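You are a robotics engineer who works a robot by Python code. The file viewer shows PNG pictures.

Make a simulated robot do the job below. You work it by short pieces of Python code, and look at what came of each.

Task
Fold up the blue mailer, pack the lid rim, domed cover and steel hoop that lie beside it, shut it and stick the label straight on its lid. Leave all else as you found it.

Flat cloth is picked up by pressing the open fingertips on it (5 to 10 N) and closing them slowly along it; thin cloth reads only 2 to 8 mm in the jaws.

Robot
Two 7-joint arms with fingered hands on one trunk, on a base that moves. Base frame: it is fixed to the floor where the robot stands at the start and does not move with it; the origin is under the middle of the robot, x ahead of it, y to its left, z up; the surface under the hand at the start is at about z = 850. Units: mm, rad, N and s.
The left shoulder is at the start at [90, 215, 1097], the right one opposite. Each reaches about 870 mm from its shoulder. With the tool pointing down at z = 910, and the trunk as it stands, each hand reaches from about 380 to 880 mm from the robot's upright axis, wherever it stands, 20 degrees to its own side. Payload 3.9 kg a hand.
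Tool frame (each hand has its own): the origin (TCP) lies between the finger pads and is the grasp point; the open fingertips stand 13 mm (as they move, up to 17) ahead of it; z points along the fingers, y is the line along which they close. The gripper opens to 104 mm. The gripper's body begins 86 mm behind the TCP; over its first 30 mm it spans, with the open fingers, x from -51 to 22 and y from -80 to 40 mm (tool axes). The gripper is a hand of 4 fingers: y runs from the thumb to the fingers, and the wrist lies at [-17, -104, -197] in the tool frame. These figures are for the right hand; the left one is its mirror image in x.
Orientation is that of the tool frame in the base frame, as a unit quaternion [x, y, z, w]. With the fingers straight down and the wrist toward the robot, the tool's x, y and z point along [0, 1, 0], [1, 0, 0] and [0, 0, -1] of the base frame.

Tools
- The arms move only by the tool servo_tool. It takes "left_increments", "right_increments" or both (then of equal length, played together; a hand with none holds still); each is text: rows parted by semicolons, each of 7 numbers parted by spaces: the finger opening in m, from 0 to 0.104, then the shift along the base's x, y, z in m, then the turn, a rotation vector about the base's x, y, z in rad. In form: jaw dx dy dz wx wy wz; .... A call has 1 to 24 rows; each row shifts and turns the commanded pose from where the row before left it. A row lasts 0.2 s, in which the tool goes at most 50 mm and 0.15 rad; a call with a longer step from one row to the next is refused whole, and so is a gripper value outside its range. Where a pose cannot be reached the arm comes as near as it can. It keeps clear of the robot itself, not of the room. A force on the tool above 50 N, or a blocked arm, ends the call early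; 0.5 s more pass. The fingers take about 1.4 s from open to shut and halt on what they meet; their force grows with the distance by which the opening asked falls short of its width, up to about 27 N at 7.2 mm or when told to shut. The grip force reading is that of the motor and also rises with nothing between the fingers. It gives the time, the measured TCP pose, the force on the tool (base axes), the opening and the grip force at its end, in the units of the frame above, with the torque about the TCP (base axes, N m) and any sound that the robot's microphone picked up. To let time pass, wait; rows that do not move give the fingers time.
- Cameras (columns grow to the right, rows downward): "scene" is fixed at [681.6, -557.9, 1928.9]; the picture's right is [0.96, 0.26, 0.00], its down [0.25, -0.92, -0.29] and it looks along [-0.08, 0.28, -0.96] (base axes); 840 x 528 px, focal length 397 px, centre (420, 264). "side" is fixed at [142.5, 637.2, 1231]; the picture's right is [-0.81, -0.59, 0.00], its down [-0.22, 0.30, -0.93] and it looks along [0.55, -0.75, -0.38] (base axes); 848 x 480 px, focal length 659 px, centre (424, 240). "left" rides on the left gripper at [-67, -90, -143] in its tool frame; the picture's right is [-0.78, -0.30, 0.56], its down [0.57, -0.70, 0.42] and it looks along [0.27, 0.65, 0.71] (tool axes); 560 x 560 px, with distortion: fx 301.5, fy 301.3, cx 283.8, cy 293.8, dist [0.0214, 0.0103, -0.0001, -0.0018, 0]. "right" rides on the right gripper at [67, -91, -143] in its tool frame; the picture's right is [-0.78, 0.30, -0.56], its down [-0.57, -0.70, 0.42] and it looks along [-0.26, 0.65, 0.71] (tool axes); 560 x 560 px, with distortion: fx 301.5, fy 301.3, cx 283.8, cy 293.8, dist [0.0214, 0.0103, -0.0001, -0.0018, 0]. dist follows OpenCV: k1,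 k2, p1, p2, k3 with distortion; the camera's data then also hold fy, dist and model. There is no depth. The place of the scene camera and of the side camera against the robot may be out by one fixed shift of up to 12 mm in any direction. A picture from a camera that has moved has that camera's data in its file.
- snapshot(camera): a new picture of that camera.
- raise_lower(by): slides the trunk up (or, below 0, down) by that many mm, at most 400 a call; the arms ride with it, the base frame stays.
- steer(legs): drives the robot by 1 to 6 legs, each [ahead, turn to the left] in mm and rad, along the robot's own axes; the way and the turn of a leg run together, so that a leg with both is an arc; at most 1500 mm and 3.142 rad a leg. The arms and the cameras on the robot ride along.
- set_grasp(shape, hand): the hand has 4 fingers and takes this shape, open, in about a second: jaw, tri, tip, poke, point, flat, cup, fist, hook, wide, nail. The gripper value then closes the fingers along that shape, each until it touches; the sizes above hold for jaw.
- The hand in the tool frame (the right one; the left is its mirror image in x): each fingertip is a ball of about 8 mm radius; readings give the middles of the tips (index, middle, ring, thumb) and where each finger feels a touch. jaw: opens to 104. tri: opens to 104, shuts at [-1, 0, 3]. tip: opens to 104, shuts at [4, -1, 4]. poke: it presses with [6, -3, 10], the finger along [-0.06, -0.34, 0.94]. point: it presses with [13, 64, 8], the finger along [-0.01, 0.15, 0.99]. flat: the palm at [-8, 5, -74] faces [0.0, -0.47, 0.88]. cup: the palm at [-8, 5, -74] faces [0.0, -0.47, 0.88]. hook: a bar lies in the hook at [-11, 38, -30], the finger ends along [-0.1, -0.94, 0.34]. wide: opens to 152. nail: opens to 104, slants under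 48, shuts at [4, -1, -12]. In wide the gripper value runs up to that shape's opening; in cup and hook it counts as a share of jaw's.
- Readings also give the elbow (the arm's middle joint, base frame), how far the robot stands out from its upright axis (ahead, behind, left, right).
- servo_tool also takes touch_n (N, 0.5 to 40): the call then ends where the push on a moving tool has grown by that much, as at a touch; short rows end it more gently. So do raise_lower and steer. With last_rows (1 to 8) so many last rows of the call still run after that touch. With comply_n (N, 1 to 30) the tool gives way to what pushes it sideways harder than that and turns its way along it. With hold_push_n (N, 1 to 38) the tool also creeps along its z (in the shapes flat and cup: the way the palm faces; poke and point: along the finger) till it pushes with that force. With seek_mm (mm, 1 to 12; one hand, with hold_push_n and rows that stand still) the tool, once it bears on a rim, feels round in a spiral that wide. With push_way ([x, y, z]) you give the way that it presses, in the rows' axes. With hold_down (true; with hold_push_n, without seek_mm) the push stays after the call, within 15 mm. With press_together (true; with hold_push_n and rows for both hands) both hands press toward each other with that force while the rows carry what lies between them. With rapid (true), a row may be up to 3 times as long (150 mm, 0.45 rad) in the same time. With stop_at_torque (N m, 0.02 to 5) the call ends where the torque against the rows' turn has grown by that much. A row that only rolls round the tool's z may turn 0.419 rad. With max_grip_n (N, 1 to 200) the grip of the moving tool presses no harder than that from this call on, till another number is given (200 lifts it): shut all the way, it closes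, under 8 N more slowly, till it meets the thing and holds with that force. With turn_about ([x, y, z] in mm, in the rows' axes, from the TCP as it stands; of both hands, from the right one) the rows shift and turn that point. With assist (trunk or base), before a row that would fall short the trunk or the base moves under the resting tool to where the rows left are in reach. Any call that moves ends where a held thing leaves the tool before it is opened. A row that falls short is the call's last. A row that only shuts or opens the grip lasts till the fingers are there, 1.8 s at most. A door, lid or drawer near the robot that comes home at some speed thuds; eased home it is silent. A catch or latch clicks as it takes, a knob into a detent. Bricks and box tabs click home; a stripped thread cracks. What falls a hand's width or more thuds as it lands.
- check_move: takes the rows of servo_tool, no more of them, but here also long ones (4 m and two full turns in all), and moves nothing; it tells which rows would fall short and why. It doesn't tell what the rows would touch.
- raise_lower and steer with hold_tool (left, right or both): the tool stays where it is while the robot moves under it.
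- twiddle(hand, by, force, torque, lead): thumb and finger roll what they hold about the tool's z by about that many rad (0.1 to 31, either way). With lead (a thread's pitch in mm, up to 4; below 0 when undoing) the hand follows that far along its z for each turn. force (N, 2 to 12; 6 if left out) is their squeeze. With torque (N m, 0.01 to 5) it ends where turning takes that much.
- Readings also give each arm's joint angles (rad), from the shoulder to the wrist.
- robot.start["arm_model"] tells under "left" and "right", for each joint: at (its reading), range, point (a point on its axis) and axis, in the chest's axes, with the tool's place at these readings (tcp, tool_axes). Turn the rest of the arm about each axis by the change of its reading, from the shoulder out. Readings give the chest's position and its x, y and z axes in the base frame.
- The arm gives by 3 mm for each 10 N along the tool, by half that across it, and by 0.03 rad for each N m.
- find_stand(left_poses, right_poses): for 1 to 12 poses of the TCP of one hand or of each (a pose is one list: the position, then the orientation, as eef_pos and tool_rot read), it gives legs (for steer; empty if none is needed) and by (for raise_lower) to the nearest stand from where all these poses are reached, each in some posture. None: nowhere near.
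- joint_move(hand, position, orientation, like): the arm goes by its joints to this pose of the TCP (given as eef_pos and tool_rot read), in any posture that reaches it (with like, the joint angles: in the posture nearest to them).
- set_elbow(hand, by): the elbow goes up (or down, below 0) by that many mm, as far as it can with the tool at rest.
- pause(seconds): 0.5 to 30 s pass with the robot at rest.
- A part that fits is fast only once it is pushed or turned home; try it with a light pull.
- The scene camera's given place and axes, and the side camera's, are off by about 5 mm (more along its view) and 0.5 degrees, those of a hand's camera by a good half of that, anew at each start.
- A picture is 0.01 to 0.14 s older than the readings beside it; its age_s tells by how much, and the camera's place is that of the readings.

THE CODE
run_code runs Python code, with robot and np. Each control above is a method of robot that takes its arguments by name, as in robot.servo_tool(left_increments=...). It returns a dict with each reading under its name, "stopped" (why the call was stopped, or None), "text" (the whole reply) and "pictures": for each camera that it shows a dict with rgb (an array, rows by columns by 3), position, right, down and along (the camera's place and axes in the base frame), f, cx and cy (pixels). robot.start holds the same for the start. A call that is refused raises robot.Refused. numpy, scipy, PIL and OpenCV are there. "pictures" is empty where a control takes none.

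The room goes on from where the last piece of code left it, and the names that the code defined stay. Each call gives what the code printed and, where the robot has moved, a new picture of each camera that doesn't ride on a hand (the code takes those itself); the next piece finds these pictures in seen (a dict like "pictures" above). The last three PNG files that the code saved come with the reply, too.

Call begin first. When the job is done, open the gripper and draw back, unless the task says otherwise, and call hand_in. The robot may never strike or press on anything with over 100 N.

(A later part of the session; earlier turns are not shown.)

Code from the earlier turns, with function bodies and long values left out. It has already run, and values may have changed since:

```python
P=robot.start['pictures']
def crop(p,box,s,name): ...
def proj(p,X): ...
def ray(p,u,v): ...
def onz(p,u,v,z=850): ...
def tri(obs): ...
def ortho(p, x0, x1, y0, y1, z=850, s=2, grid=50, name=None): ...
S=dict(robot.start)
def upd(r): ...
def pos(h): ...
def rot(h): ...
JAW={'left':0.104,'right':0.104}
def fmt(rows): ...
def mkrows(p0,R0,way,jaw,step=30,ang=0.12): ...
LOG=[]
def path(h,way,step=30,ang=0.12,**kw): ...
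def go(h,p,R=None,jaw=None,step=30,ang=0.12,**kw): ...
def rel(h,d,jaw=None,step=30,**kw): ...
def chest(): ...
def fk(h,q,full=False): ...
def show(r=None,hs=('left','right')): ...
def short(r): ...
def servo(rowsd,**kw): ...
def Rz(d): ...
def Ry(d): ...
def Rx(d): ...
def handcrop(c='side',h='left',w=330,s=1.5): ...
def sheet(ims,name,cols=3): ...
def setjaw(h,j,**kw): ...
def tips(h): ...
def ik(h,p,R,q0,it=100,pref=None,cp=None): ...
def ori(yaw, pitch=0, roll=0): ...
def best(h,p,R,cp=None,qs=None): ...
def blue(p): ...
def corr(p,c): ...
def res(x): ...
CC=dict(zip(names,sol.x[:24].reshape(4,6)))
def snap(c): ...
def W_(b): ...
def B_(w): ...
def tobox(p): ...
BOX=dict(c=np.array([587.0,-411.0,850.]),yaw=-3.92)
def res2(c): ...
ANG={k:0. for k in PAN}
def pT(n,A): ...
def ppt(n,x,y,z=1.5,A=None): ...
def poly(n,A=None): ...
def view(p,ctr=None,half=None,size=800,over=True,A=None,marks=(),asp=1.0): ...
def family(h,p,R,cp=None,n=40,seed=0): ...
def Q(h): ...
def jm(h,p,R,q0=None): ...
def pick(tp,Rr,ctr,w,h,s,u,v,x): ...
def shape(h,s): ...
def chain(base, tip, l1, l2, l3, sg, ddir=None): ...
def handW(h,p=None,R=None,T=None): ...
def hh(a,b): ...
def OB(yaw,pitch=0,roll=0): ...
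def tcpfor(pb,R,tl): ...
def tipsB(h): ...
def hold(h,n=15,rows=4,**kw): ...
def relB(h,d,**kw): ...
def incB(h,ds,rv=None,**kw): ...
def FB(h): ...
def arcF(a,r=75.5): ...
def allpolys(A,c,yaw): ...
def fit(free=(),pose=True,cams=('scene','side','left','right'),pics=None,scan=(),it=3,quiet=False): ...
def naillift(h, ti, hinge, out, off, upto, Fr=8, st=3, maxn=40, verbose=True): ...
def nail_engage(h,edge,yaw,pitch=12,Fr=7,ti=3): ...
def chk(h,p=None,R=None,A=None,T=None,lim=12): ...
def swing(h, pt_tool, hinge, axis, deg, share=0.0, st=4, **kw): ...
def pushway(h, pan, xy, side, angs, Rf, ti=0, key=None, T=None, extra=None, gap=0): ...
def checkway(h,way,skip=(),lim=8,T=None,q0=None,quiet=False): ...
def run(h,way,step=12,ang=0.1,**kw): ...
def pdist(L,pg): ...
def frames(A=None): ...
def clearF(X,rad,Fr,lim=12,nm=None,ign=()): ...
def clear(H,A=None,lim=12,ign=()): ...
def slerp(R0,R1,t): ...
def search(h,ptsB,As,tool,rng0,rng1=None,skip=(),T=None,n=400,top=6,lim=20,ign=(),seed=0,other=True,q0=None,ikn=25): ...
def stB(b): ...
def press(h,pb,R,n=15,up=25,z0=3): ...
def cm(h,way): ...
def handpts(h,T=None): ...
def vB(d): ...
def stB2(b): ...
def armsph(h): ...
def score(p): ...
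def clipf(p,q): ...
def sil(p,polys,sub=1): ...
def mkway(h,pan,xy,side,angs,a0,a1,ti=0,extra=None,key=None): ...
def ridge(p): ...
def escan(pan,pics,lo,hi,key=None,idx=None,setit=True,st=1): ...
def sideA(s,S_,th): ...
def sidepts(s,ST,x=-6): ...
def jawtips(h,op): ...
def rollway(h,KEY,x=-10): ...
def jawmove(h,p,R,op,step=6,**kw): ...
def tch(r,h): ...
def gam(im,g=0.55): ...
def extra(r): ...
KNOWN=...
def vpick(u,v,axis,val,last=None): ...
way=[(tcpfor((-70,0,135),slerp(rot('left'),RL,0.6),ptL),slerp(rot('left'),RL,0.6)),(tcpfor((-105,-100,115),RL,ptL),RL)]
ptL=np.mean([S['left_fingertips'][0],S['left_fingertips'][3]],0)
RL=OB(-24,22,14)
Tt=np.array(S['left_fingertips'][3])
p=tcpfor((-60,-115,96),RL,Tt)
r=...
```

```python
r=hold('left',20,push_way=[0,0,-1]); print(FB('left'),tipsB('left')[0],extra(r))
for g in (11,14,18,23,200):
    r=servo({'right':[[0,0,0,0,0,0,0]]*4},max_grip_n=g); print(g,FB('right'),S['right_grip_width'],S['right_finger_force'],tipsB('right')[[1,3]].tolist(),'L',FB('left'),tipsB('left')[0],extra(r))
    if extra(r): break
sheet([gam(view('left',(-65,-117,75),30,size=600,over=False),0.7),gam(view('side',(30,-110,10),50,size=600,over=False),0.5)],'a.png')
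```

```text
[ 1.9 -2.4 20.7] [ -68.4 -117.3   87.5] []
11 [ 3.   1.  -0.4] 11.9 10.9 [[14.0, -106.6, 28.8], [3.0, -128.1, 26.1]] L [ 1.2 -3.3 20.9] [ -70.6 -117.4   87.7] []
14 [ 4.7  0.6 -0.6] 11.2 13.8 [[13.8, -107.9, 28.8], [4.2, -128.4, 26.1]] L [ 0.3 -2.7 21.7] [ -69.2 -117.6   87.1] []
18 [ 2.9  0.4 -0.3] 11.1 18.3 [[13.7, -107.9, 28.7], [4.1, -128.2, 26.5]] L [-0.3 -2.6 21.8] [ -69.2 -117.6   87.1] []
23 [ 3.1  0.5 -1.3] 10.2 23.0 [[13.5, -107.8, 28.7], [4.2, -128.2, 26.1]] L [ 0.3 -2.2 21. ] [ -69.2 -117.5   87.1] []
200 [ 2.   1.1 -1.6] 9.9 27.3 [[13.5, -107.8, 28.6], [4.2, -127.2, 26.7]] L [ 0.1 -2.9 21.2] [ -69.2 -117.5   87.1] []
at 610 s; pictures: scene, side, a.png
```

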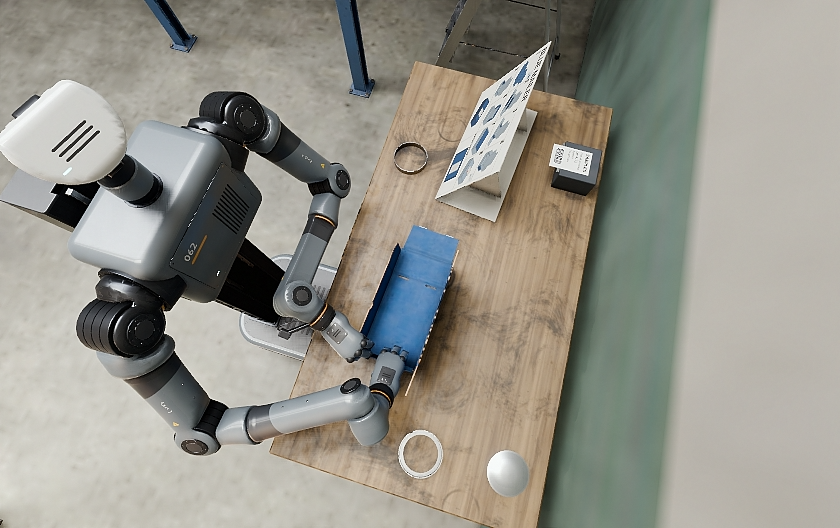

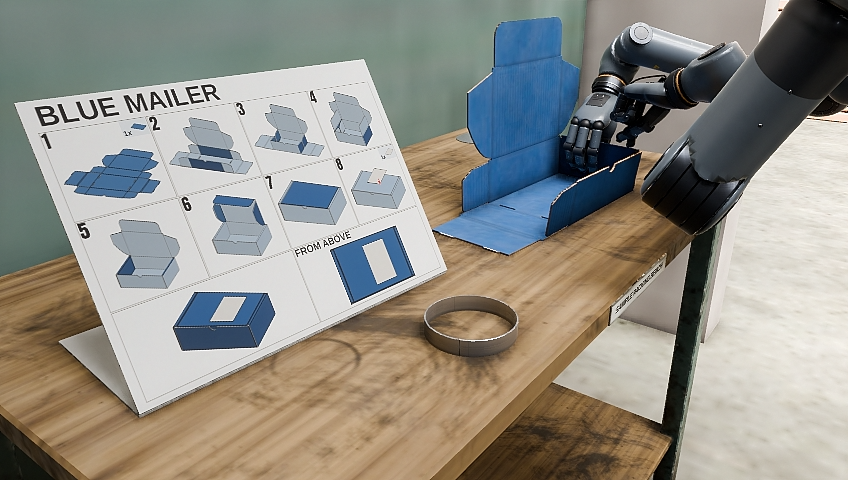

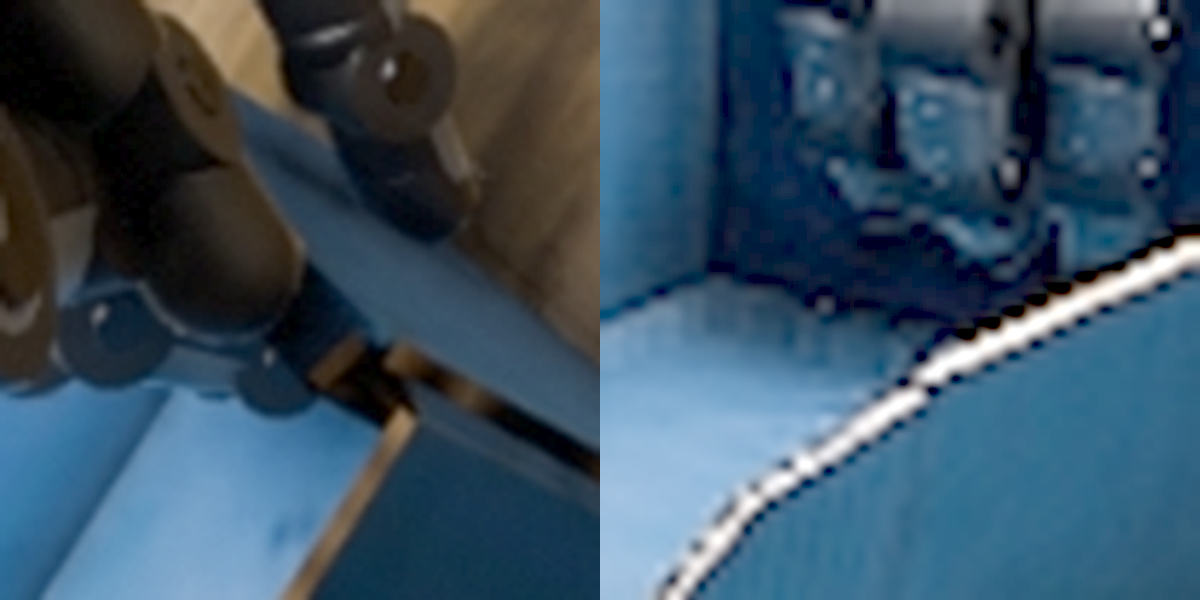

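```python
r=incB('left',[[0,0,3]]*6); print(FB('left'),tipsB('left')[0])
r=setjaw('right',0.013); print(FB('right'),S['right_grip_width'],S['right_finger_force'],extra(r))
t=tipsB('left')[0]
r=incB('left',[np.array([-61-t[0],-111.5-t[1],0])/3]*3); print(tipsB('left')[0])
for i in range(12):
    r=incB('left',[[0.25,0.1,-1.2]]*2); print(FB('left'),tipsB('left')[0],'R',FB('right'),S['right_grip_width'],S['right_finger_force'],extra(r))
    if FB('left')[2]>20 or extra(r): break
sheet([gam(view('left',(-65,-117,75),30,size=600,over=False),0.7),gam(view('right',(-65,-117,80),40,size=600,over=False),0.7)],'a.png')
```

```text
[0.5 0.  0.7] [ -68.6 -114.9   94.9]
[-0.6  0.2  0.5] 13.3 0.1 []
[ -61.  -111.4   92.2]
[-0.3  1.2 -0.4] [ -60.7 -110.7   91.2] R [-0.   0.1  0.5] 9.5 0.0 []
[ 0.2 -0.8  0.9] [ -60.7 -111.4   89.4] R [ 0.3  0.3 -1.1] 10.5 0.0 []
[-0.2 -0.2  3.8] [ -60.5 -111.7   89. ] R [ 0.9 -0.3 -1.3] 9.9 0.0 []
[-1.5  0.4  6.9] [ -58.4 -110.7   90.8] R [ 1.7 -0.1 -4.1] 10.8 0.0 []
[-0.4  0.3 11.6] [ -58.4 -110.5   90.8] R [ 2.  -0.6 -2.9] 9.6 0.0 []
[-2.2 -1.  14.9] [ -58.2 -110.3   90.6] R [ 3.1  0.8 -4.1] 11.1 0.1 []
[-2.2  1.1 21.1] [ -58.8 -111.2   90.8] R [ 3.2 -0.1 -3.3] 9.2 0.1 []
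at 620 s; pictures: scene, side, a.png
```

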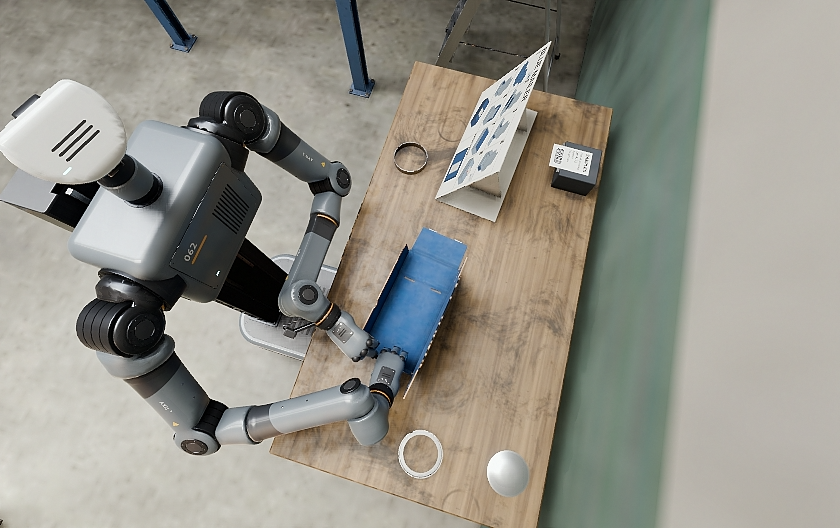

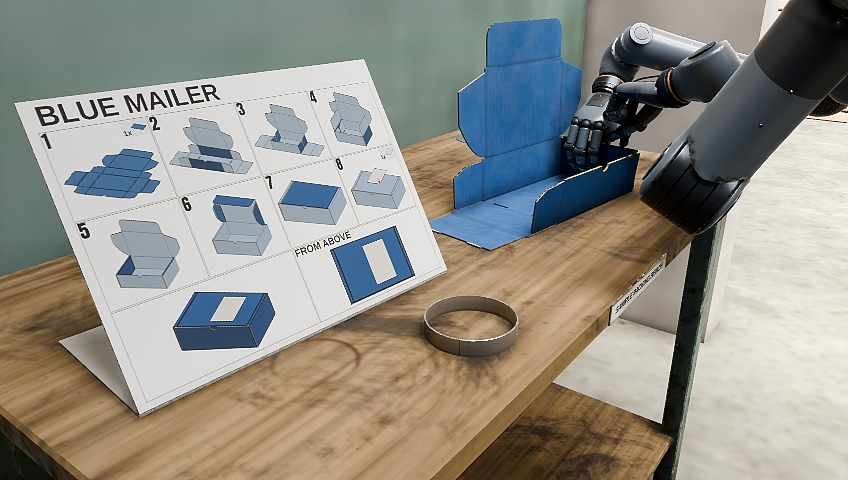

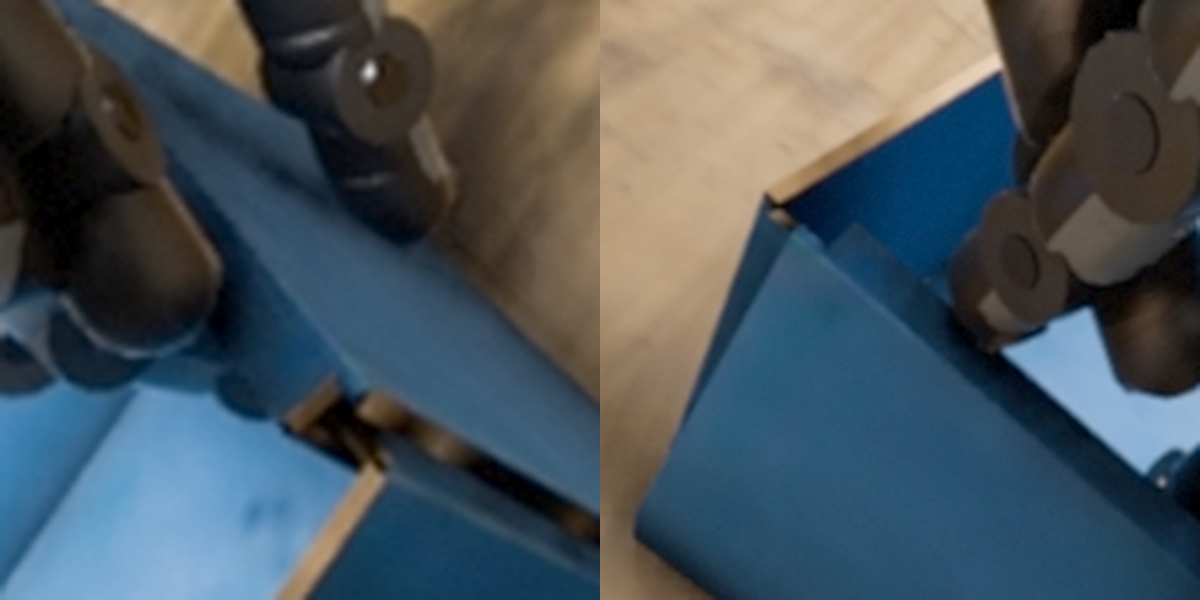

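```python
r=incB('left',[[0,0,3]]*8); print(FB('left'),tipsB('left')[0],FB('right'))
BOX['yaw']-=4; BOX['c'][:2]+=[8,0]
ANG.update(bR=72,IR=104)
pics=fit(['F','B','lid','SL']); print(tipsB('right'),S['right_grip_width'])
sheet([view(pics[0],(0,0,40),260,size=600),view(pics[1],(0,0,100),260,size=600),view(pics[3],size=600)],'a.png')
```

```text
[ 0.   1.1 -0.1] [ -54.1 -109.4   99.5] [-0.6  0.5 -0.5]
box [ 607.6 -407.4] -9.31 {'F': 85, 'B': 84, 'lid': 5, 'SL': 1}
[[  -4.9 -109.2   28. ]
 [  14.3 -110.8   30.4]
 [  34.4 -108.5   33.3]
 [   5.7 -130.3   28.6]] 9.4
at 622 s; pictures: scene, side, a.png
```

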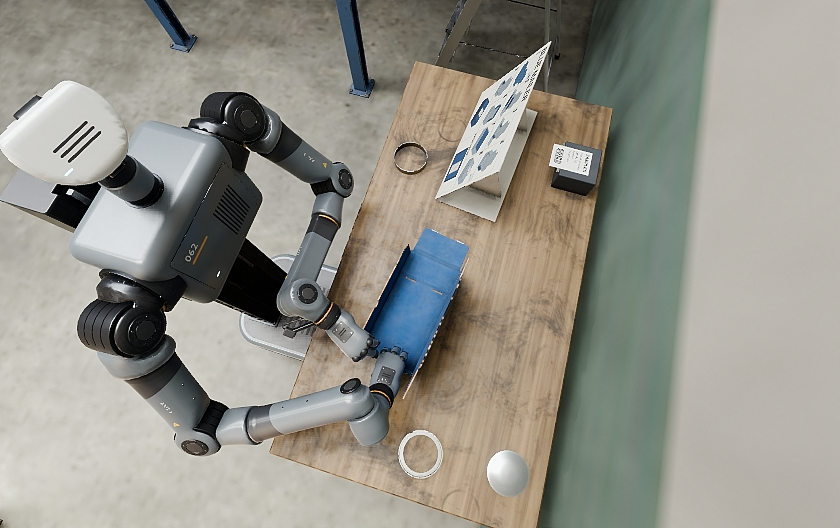

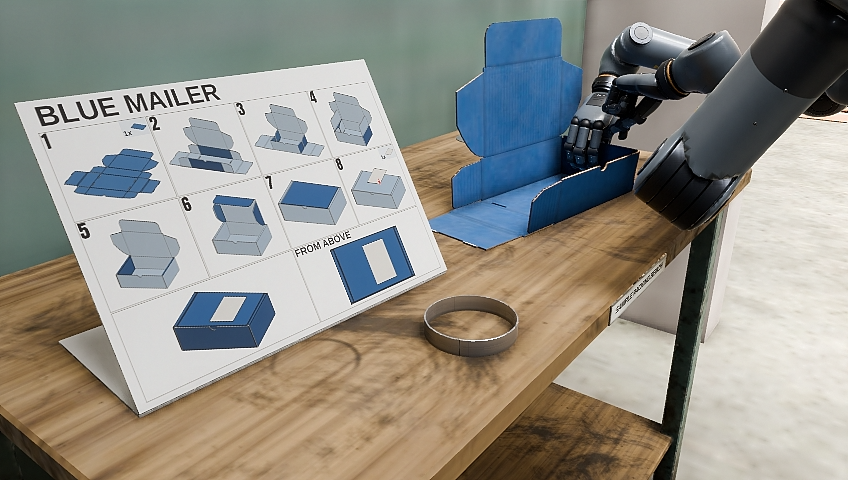

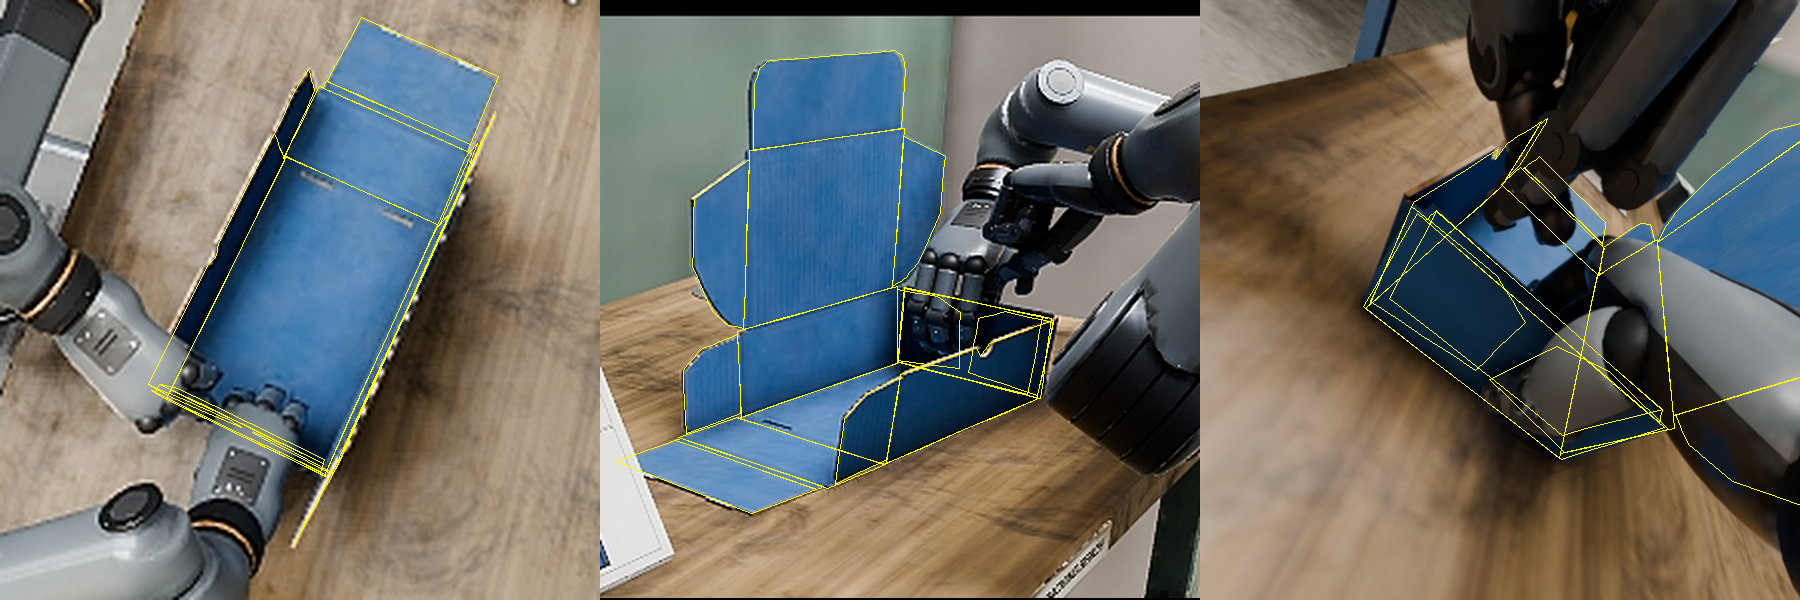

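```python
print([l for t in LOG[-60:] for l in t.split('\n') if l.split(':')[0] not in KNOWN and 'joints allow' not in l][-10:])
for j in (0.02,0.03):
    r=setjaw('right',j); print(FB('right'),S['right_grip_width'],S['right_finger_force'],r.get('right_touch'),extra(r))
print(tipsB('right'))
sheet([gam(view('left',(-65,-117,60),50,size=600,over=False),0.7),gam(view('side',(0,-110,40),90,size=600,over=False),0.5)],'a.png')
```

```text
[]
[-0.2 -0.2 -0.4] 16.8 0.0 [[9.1, 10.8, 2.6], [-9.9, 9.2, 0.9], None, [-1.4, 0.1, 1.8]] []
[-0.8 -0.  -0.3] 30.6 0.1 None []
[[  -6.  -100.7   29.9]
 [  13.  -100.4   30.7]
 [  34.3  -98.4   32.6]
 [   7.5 -148.3   25.1]]
at 624 s; pictures: scene, side, a.png
```

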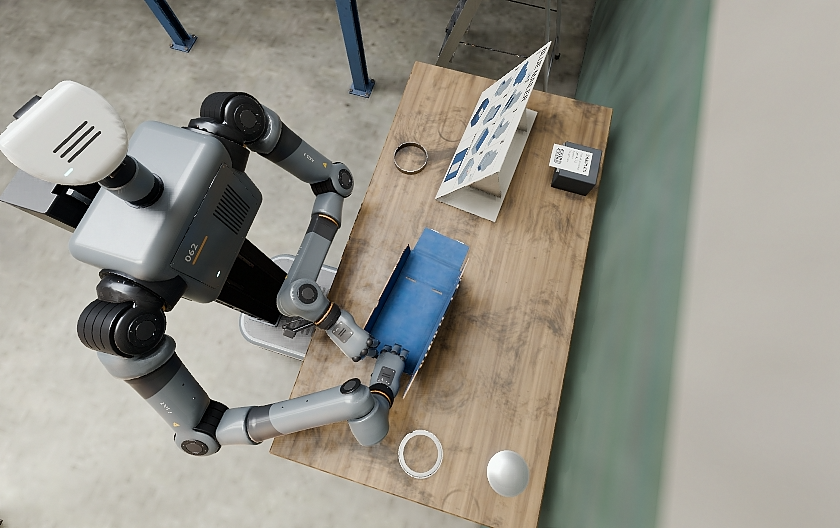

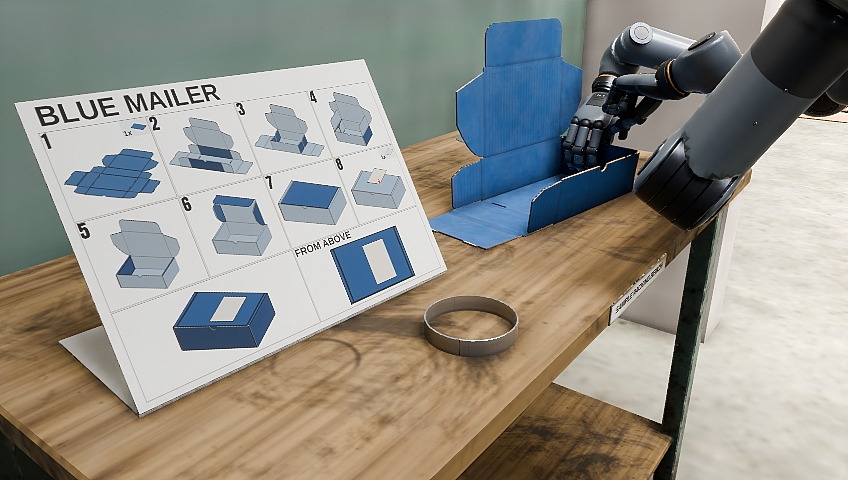

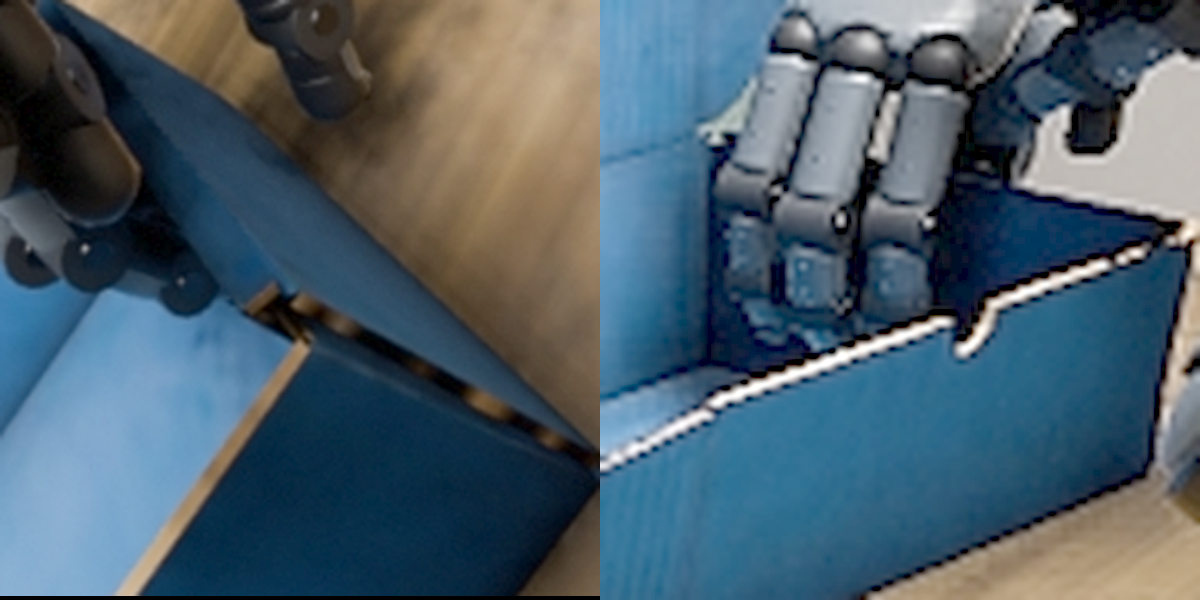

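```python
r=relB('left',(-25,25,35),step=12)
r=setjaw('right',0.05); r=rel('right',(0,0,75),step=12); print(FB('right')); r=relB('right',(-15,-90,20),step=20)
shape('left','point')
RV=OB(-80,25,0)
way=[(W_((-60,0,150)),slerp(rot('left'),RV,0.5)),(W_((-8,-25,105)),RV)]
checkway('left',way,lim=25); cm('left',way); r=run('left',way,step=20)
pics=fit(['F','B','lid']); p=pics[2]; print(B_(p['position']))
sheet([gam(view(p,size=600,over=False),0.7),gam(view(p,(-41,-114.5,3),25,size=600,over=False),0.45),gam(view(pics[1],(10,-110,40),100,size=600,over=False),0.5)],'a.png')
```

```text
[-0.7 -0.   0.3]
hands (68, 'f2', 't0', 1) panels {} ik margin 0.12 err 0.0
every row is in reach
left fingertips at the last pose, as now bent (base frame): [[582.0, -492.0, 986.0], [605.0, -402.0, 1002.0], [624.0, -397.0, 1003.0], [574.0, -449.0, 994.0]]
box [ 607.6 -408.9] -9.68 {'F': 86, 'B': 84, 'lid': 5}
[-97.86904233 103.31136368 193.8202962 ]
at 634 s; pictures: scene, side, a.png
```

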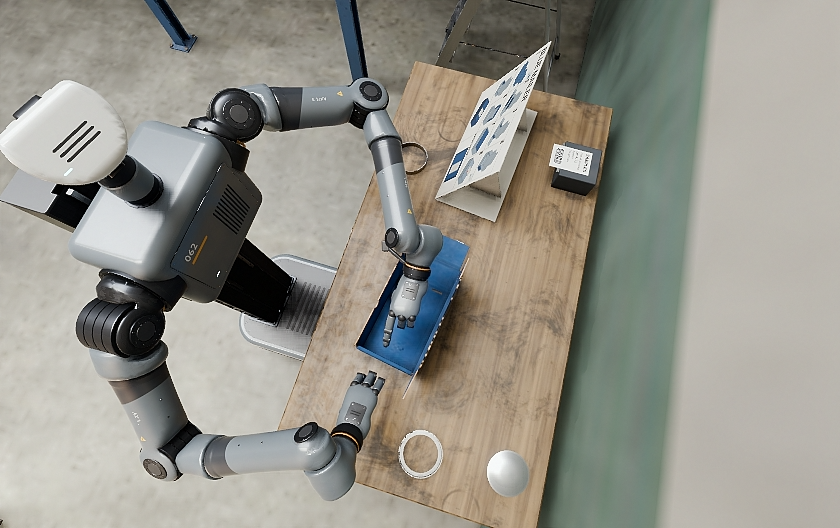

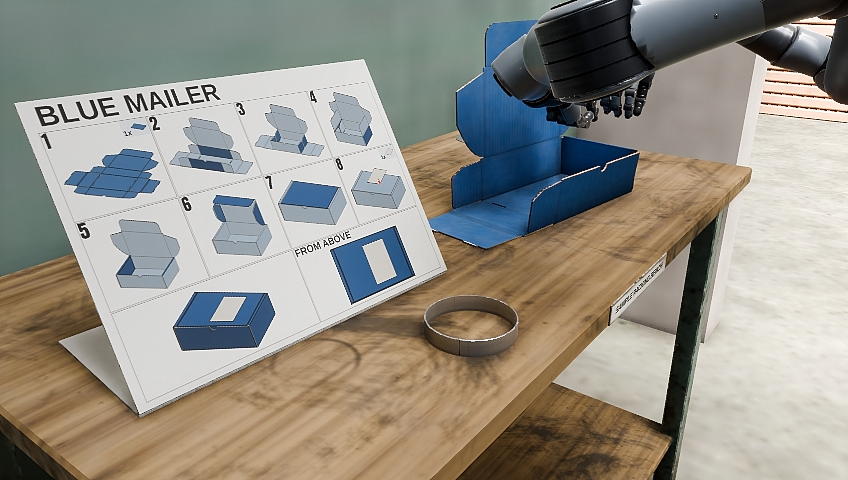

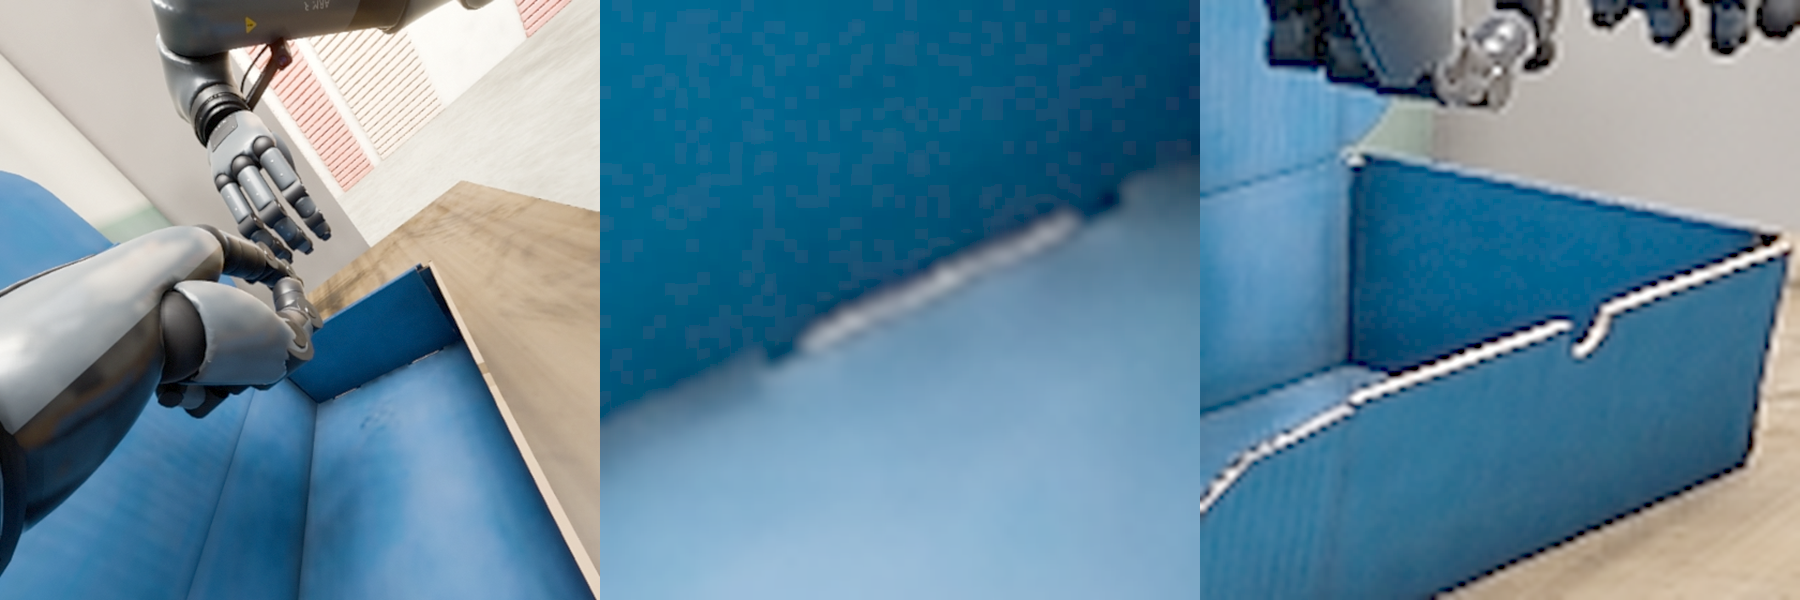

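```python
sc=corr(P['side'],CC['side']); ss=corr(P['scene'],CC['scene'])
cBL,cBR=onz(sc,140,415),onz(sc,447,270); cTL=tri([(sc,15,102),(ss,551,41)])[0]; cTR=cTL+cBR-cBL
print(cBL.round(),cBR.round(),cTL.round(),cTR.round(),proj(sc,cTR), onz(ss,436,200).round(),onz(ss,496,221).round())
cKR=onz(ss,496,221)
a=np.linspace(0,1,22)
ENV={'card':np.array([cBR+(cBL-cBR)*u+(cTR-cBR)*v for u in a for v in a]+[cKR+(cTR*0.8+cBR*0.2-cKR)*v for v in a]+[cBR+(cKR-cBR)*v for v in a])}
def ring(c,r,z): t=np.linspace(0,6.283,30); return np.c_[c[0]+r*np.cos(t),c[1]+r*np.sin(t),np.full(30,z)]
hc=onz(ss,411,156,872); print(hc)
ENV['hoop']=ring(hc,53,874); ENV['rim']=ring((732,-716),55,860); ENV['dome']=np.vstack([ring((952,-701),52,852),ring((952,-701),20,866)])
def envclear(h,p,R,q=None,T=None,lim=30):
    X,rad,nm=handW(h,p,R,T); out={}
    if q is not None:
        c,A=chest(); pts=fk(h,q,True)[2]@A.T+c
        X=np.vstack([X,np.linspace(pts[3],pts[5],12)]); rad=np.r_[rad,np.linspace(70,52,12)]; nm=np.r_[nm,['arm']*12]
        k=(X[:,0]>372-rad)&(nm=='arm')
        if k.any() and (X[k,2]-rad[k]).min()-850<lim: out['table']=(round((X[k,2]-rad[k]).min()-850),'arm')
    for n,E in ENV.items():
        D=np.linalg.norm(X[:,None]-E[None],axis=-1).min(1)-rad; i=D.argmin()
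        if D[i]<lim: out[n]=(round(D[i]),str(nm[i]))
    return out
def checkway(h,way,skip=(),lim=8,T=None,q0=None,quiet=False):
    o='left' if h=='right' else 'right'; Ho=handW(o); pts,rad,nm=handpts(h,T); k=~np.isin(nm,skip); q=Q(h) if q0 is None else q0
    worst={}; hm=(999,); mm=9; em=0
    for i,w in enumerate(way):
        H=(np.array(w[0])+w[1].apply(pts),rad,nm); hm=min(hm,hh(Ho,H)+(i,))
        q,e,m,el=ik(h,w[0],w[1],q,50); mm=min(mm,m); em=max(em,e)
        cl=clear((H[0][k],rad[k],nm[k]),w[2] if len(w)>2 and isinstance(w[2],dict) else None,lim); cl.update(envclear(h,w[0],w[1],q,T))
        for n,v in cl.items():
            if n not in worst or v[0]<worst[n][0]: worst[n]=v+(i,)
    if not quiet: print('hands',hm,'near',worst,'ik margin %.2f err %.1f'%(mm,em))
    return hm,worst,mm,em
ANG.update(bR=80,IR=100)
r=go('left',W_((-25,90,130)),OB(-70,15,0),step=20); show(r,('left',))
setjaw('right',0.024); R=OB(90,0); Tm=S['right_fingertips'][1]
p=tcpfor((0,-114,100),R,Tm); checkway('right',[(p,R)],lim=20)
r=path('right',[(p+[0,0,15],R),(p,R)],step=15)
r=rel('right',(0,0,-16),step=1.5,touch_n=5); print(FB('right'),tipsB('right'),r.get('right_touch'))
for i in range(8):
    r=incB('right',[[0,0,-1.2]]*2); print(FB('right'),tipsB('right')[1],extra(r))
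    if FB('right')[2]>28: break
p=snap('left'); sheet([gam(view(p,(0,-114.5,40),90,size=600,over=False),0.6),gam(view(p,(-41,-114.5,3),25,size=600,over=False),0.45),gam(view('right',(-65,-117,70),40,size=600,over=False),0.7)],'a.png')
```

```text
[640. 388. 850.] [591. -37. 850.] [ 788.  370. 1113.] [ 740.  -54. 1113.] [[366.63342382  59.42212747]] [591. -30. 850.] [781. -49. 850.]
[481.19173349  81.81939948 872.        ]
l p [599.6, -314.2, 980.6] F [-0.1, 0.5, 0.4] T [0.01, 0.0, 0.02] w 0.0 gf 0.0
hands (106, 't0', 'f0', 0) near {'SR': (16.0, 't0', 0), 'bR': (12.7, 't1', 0), 'IR': (14.2, 't0', 0)} ik margin 0.43 err 0.0
[ 1.9 -0.9  0.9] [[ -17.8 -112.5   88.6]
 [   1.7 -114.5   88.2]
 [  21.6 -113.7   91.3]
 [  -9.7 -154.5   89. ]] [None, [-13.1, 17.9, 11.8], None, None]
[0.2 0.8 5.7] [   1.4 -114.9   88.1] []
[1.4 1.1 7.6] [  -0.2 -114.6   87.8] []
[-0.1 -0.2 10.5] [   0.3 -113.7   86.7] []
[-1.8 -0.3 15.5] [   0.8 -115.8   87.6] ['heard: click, click']
[-0.8 -0.8 18.5] [   0.5 -115.7   88. ] []
[-1.6 -1.5 24.1] [   1.5 -114.1   87.5] []
[-1.5 -2.  25.7] [   1.5 -114.    87.7] []
[-0.9 -1.9 30.3] [   1.6 -115.7   88.5] []
at 648 s; pictures: scene, side, a.png
```

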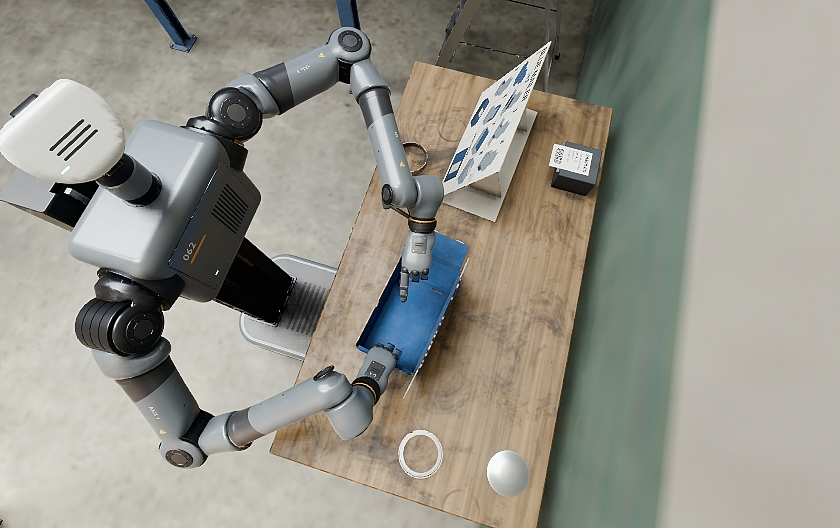

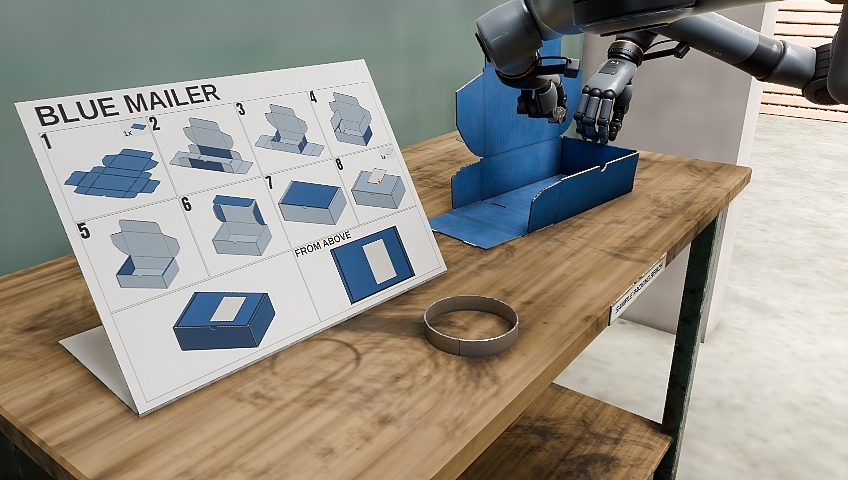

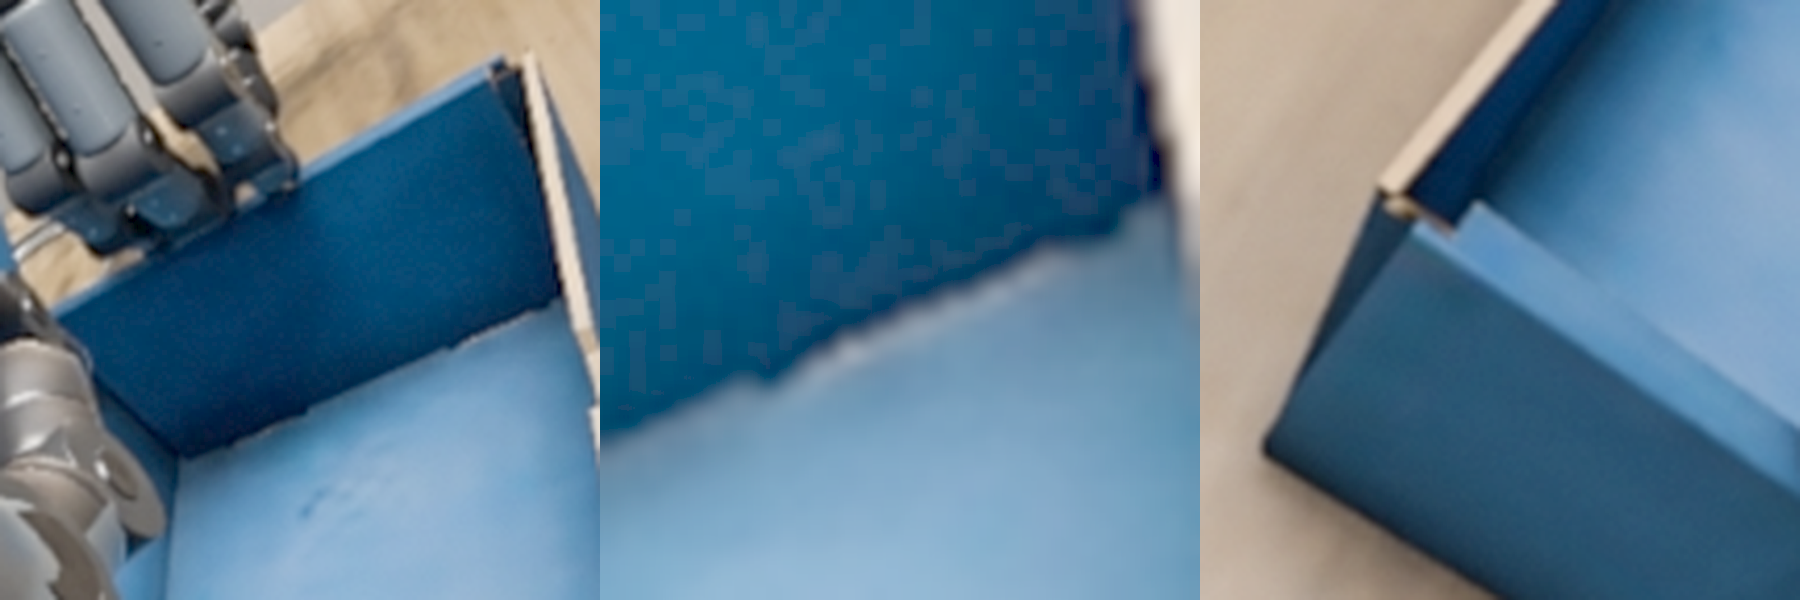

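```python
r=incB('right',[[0,0,3]]*10); print(FB('right'),extra(r))
ANG.update(bR=90,IR=90)
p=snap('left'); im0=gam(view(p,(-41,-114.5,3),25,size=500,over=False),0.45)
r=go('left',W_((-70,230,150)),OB(-60,10,0),step=25); show(r,('left',))
r=rel('right',(0,0,20)); setjaw('right',0.0,max_grip_n=200)
RHr=OB(80,0,-8)
way=[(W_((-8,-40,115)),RHr),(W_((-8,-40,14)),RHr)]; checkway('right',way,lim=25)
r=run('right',way[:1],step=20)
press('right',(-8,-40),RHr,9,up=20)
def drag(h,c1,yaw1,n=10):
    c0=BOX['c'].copy(); y0=BOX['yaw']; rel0=B_(pos(h)); R0=rot(h); way=[]
    for i in range(1,n+1):
        c=c0+(np.r_[c1,850]-c0)*i/n; y=y0+(yaw1-y0)*i/n; way.append((c+Rz(y).apply(rel0),Rz(y-y0)*R0))
    rows=mkrows(pos(h),R0,way,JAW[h],step=12,ang=0.05)
    r=servo({h:rows},hold_push_n=8,push_way=[0,0,-1]); show(r,(h,)); BOX['c']=np.r_[c1,850.]; BOX['yaw']=yaw1; return r
drag('right',(592,-500),1.0,n=12)
pics=fit(['F','B','lid'])
sheet([im0,view(pics[0],(0,0,40),300,size=500),view(pics[2],size=500)],'a.png')
```

```text
[-0.   0.2 -1. ] []
l p [578.3, -170.9, 1001.7] F [-0.4, -0.1, 1.3] T [0.0, 0.02, 0.03] w 0.0 gf 0.1
hands (158, 'f0', 'f0', 0) near {'floor': (-1.9, 't0', 1), 'table': (1.1, 't0', 1)} ik margin 0.34 err 0.0
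  > left_mean force: [0.12, 0.09, 0.07]
  > right_mean force: [1.27, -0.29, 6.39]
  > right_still pressing with: 9
r p [593.4, -447.5, 867.4] F [0.8, 0.0, 9.0] T [0.1, 0.02, -0.04] w 0.0 gf 26.6
  > right_touch: [-, -, -, [1.8, -37.0, -59.8]]
r p [584.4, -537.1, 867.5] F [0.6, 2.8, 8.6] T [-0.09, 0.05, -0.06] w 0.0 gf 27.2
box [ 600.  -461.8] -3.87 {'F': 84, 'B': 90, 'lid': -2}
at 664 s; pictures: scene, side, a.png
```

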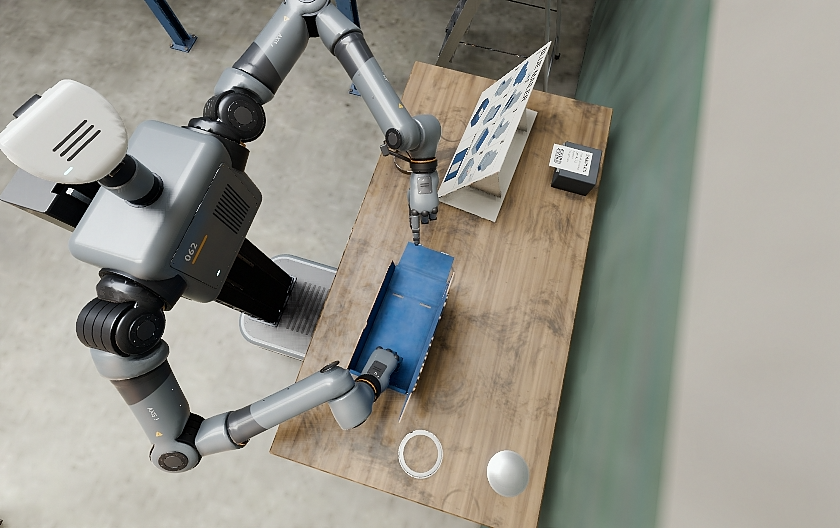

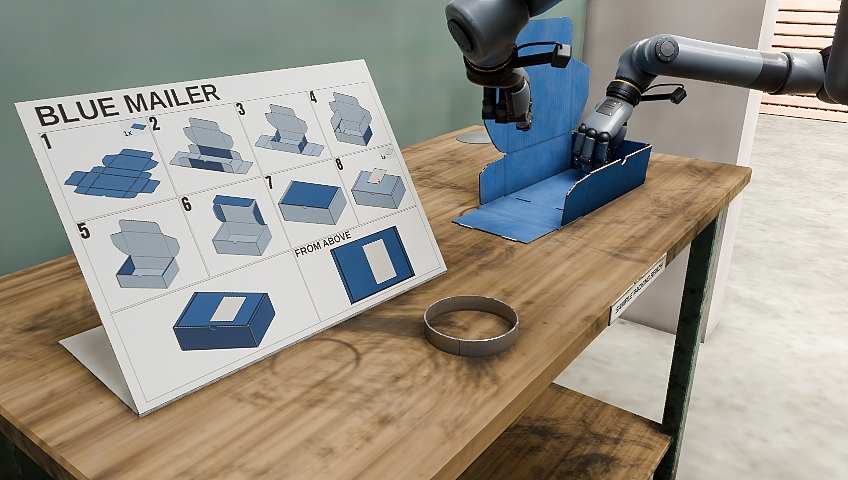

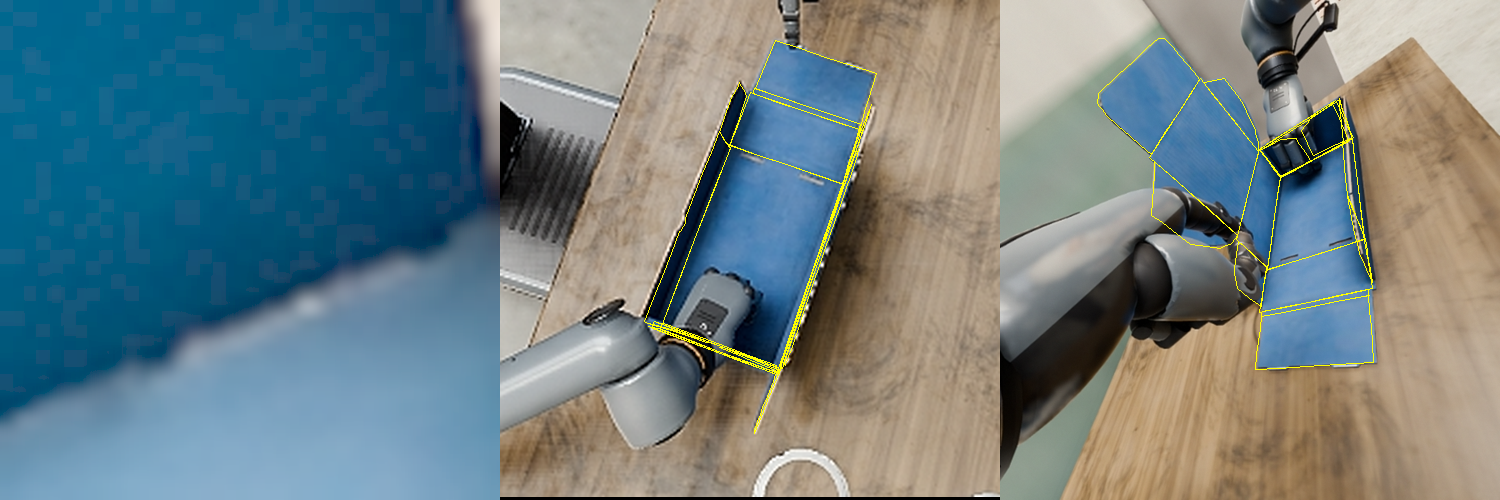

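```python
ANG.update(B=86,lid=3)
r=relB('right',(0,20,15),step=10); r=rel('right',(0,0,90),step=20)
R=OB(90,0); setjaw('right',0.04)
p=tcpfor((-12,-118,58),R,[0,0,3]); checkway('right',[(p+[0,0,50],R),(p,R)],lim=10)
r=path('right',[(p+[0,0,55],R),(p,R)],step=15)
r=setjaw('right',0.0,max_grip_n=10); r=servo({'right':[[0]*7]*3}); print(FB('right'),S['right_grip_width'],S['right_finger_force'])
def carry(h,c1,yaw1,n=10):
    c0=BOX['c'].copy(); y0=BOX['yaw']; rel0=B_(pos(h)); R0=rot(h); way=[]
    for i in range(1,n+1):
        c=c0+(np.r_[c1,850]-c0)*i/n; y=y0+(yaw1-y0)*i/n; way.append((c+Rz(y).apply(rel0),Rz(y-y0)*R0))
    r=path(h,way,step=12,ang=0.05); show(r,(h,)); BOX['c']=np.r_[c1,850.]; BOX['yaw']=yaw1; return r
carry('right',(588,-528),6.0,n=12)
setjaw('right',0.04,max_grip_n=200); r=rel('right',(0,0,55),step=15)
pics=fit(['F','B','lid'])
sheet([view(pics[0],(0,0,40),300,size=550),view(pics[2],size=550),view(pics[3],size=550)],'a.png')
```

```text
hands (283, 't0', 'f2', 0) near {} ik margin 0.51 err 0.0
[-0.9 -0.1  0.8] 9.2 10.5
  > right_touch: [[8.1, 6.4, 3.7], [-11.4, 3.6, 2.8], [-29.2, 3.5, -0.3], [-0.1, -5.3, 1.9]]
r p [588.1, -647.5, 910.9] F [-0.9, 0.9, 1.4] T [0.05, 0.03, -0.05] w 9.1 gf 10.5
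box [ 591.9 -530.8] 2.55 {'F': 84, 'B': 86, 'lid': 2}
at 678 s; pictures: scene, side, a.png
```

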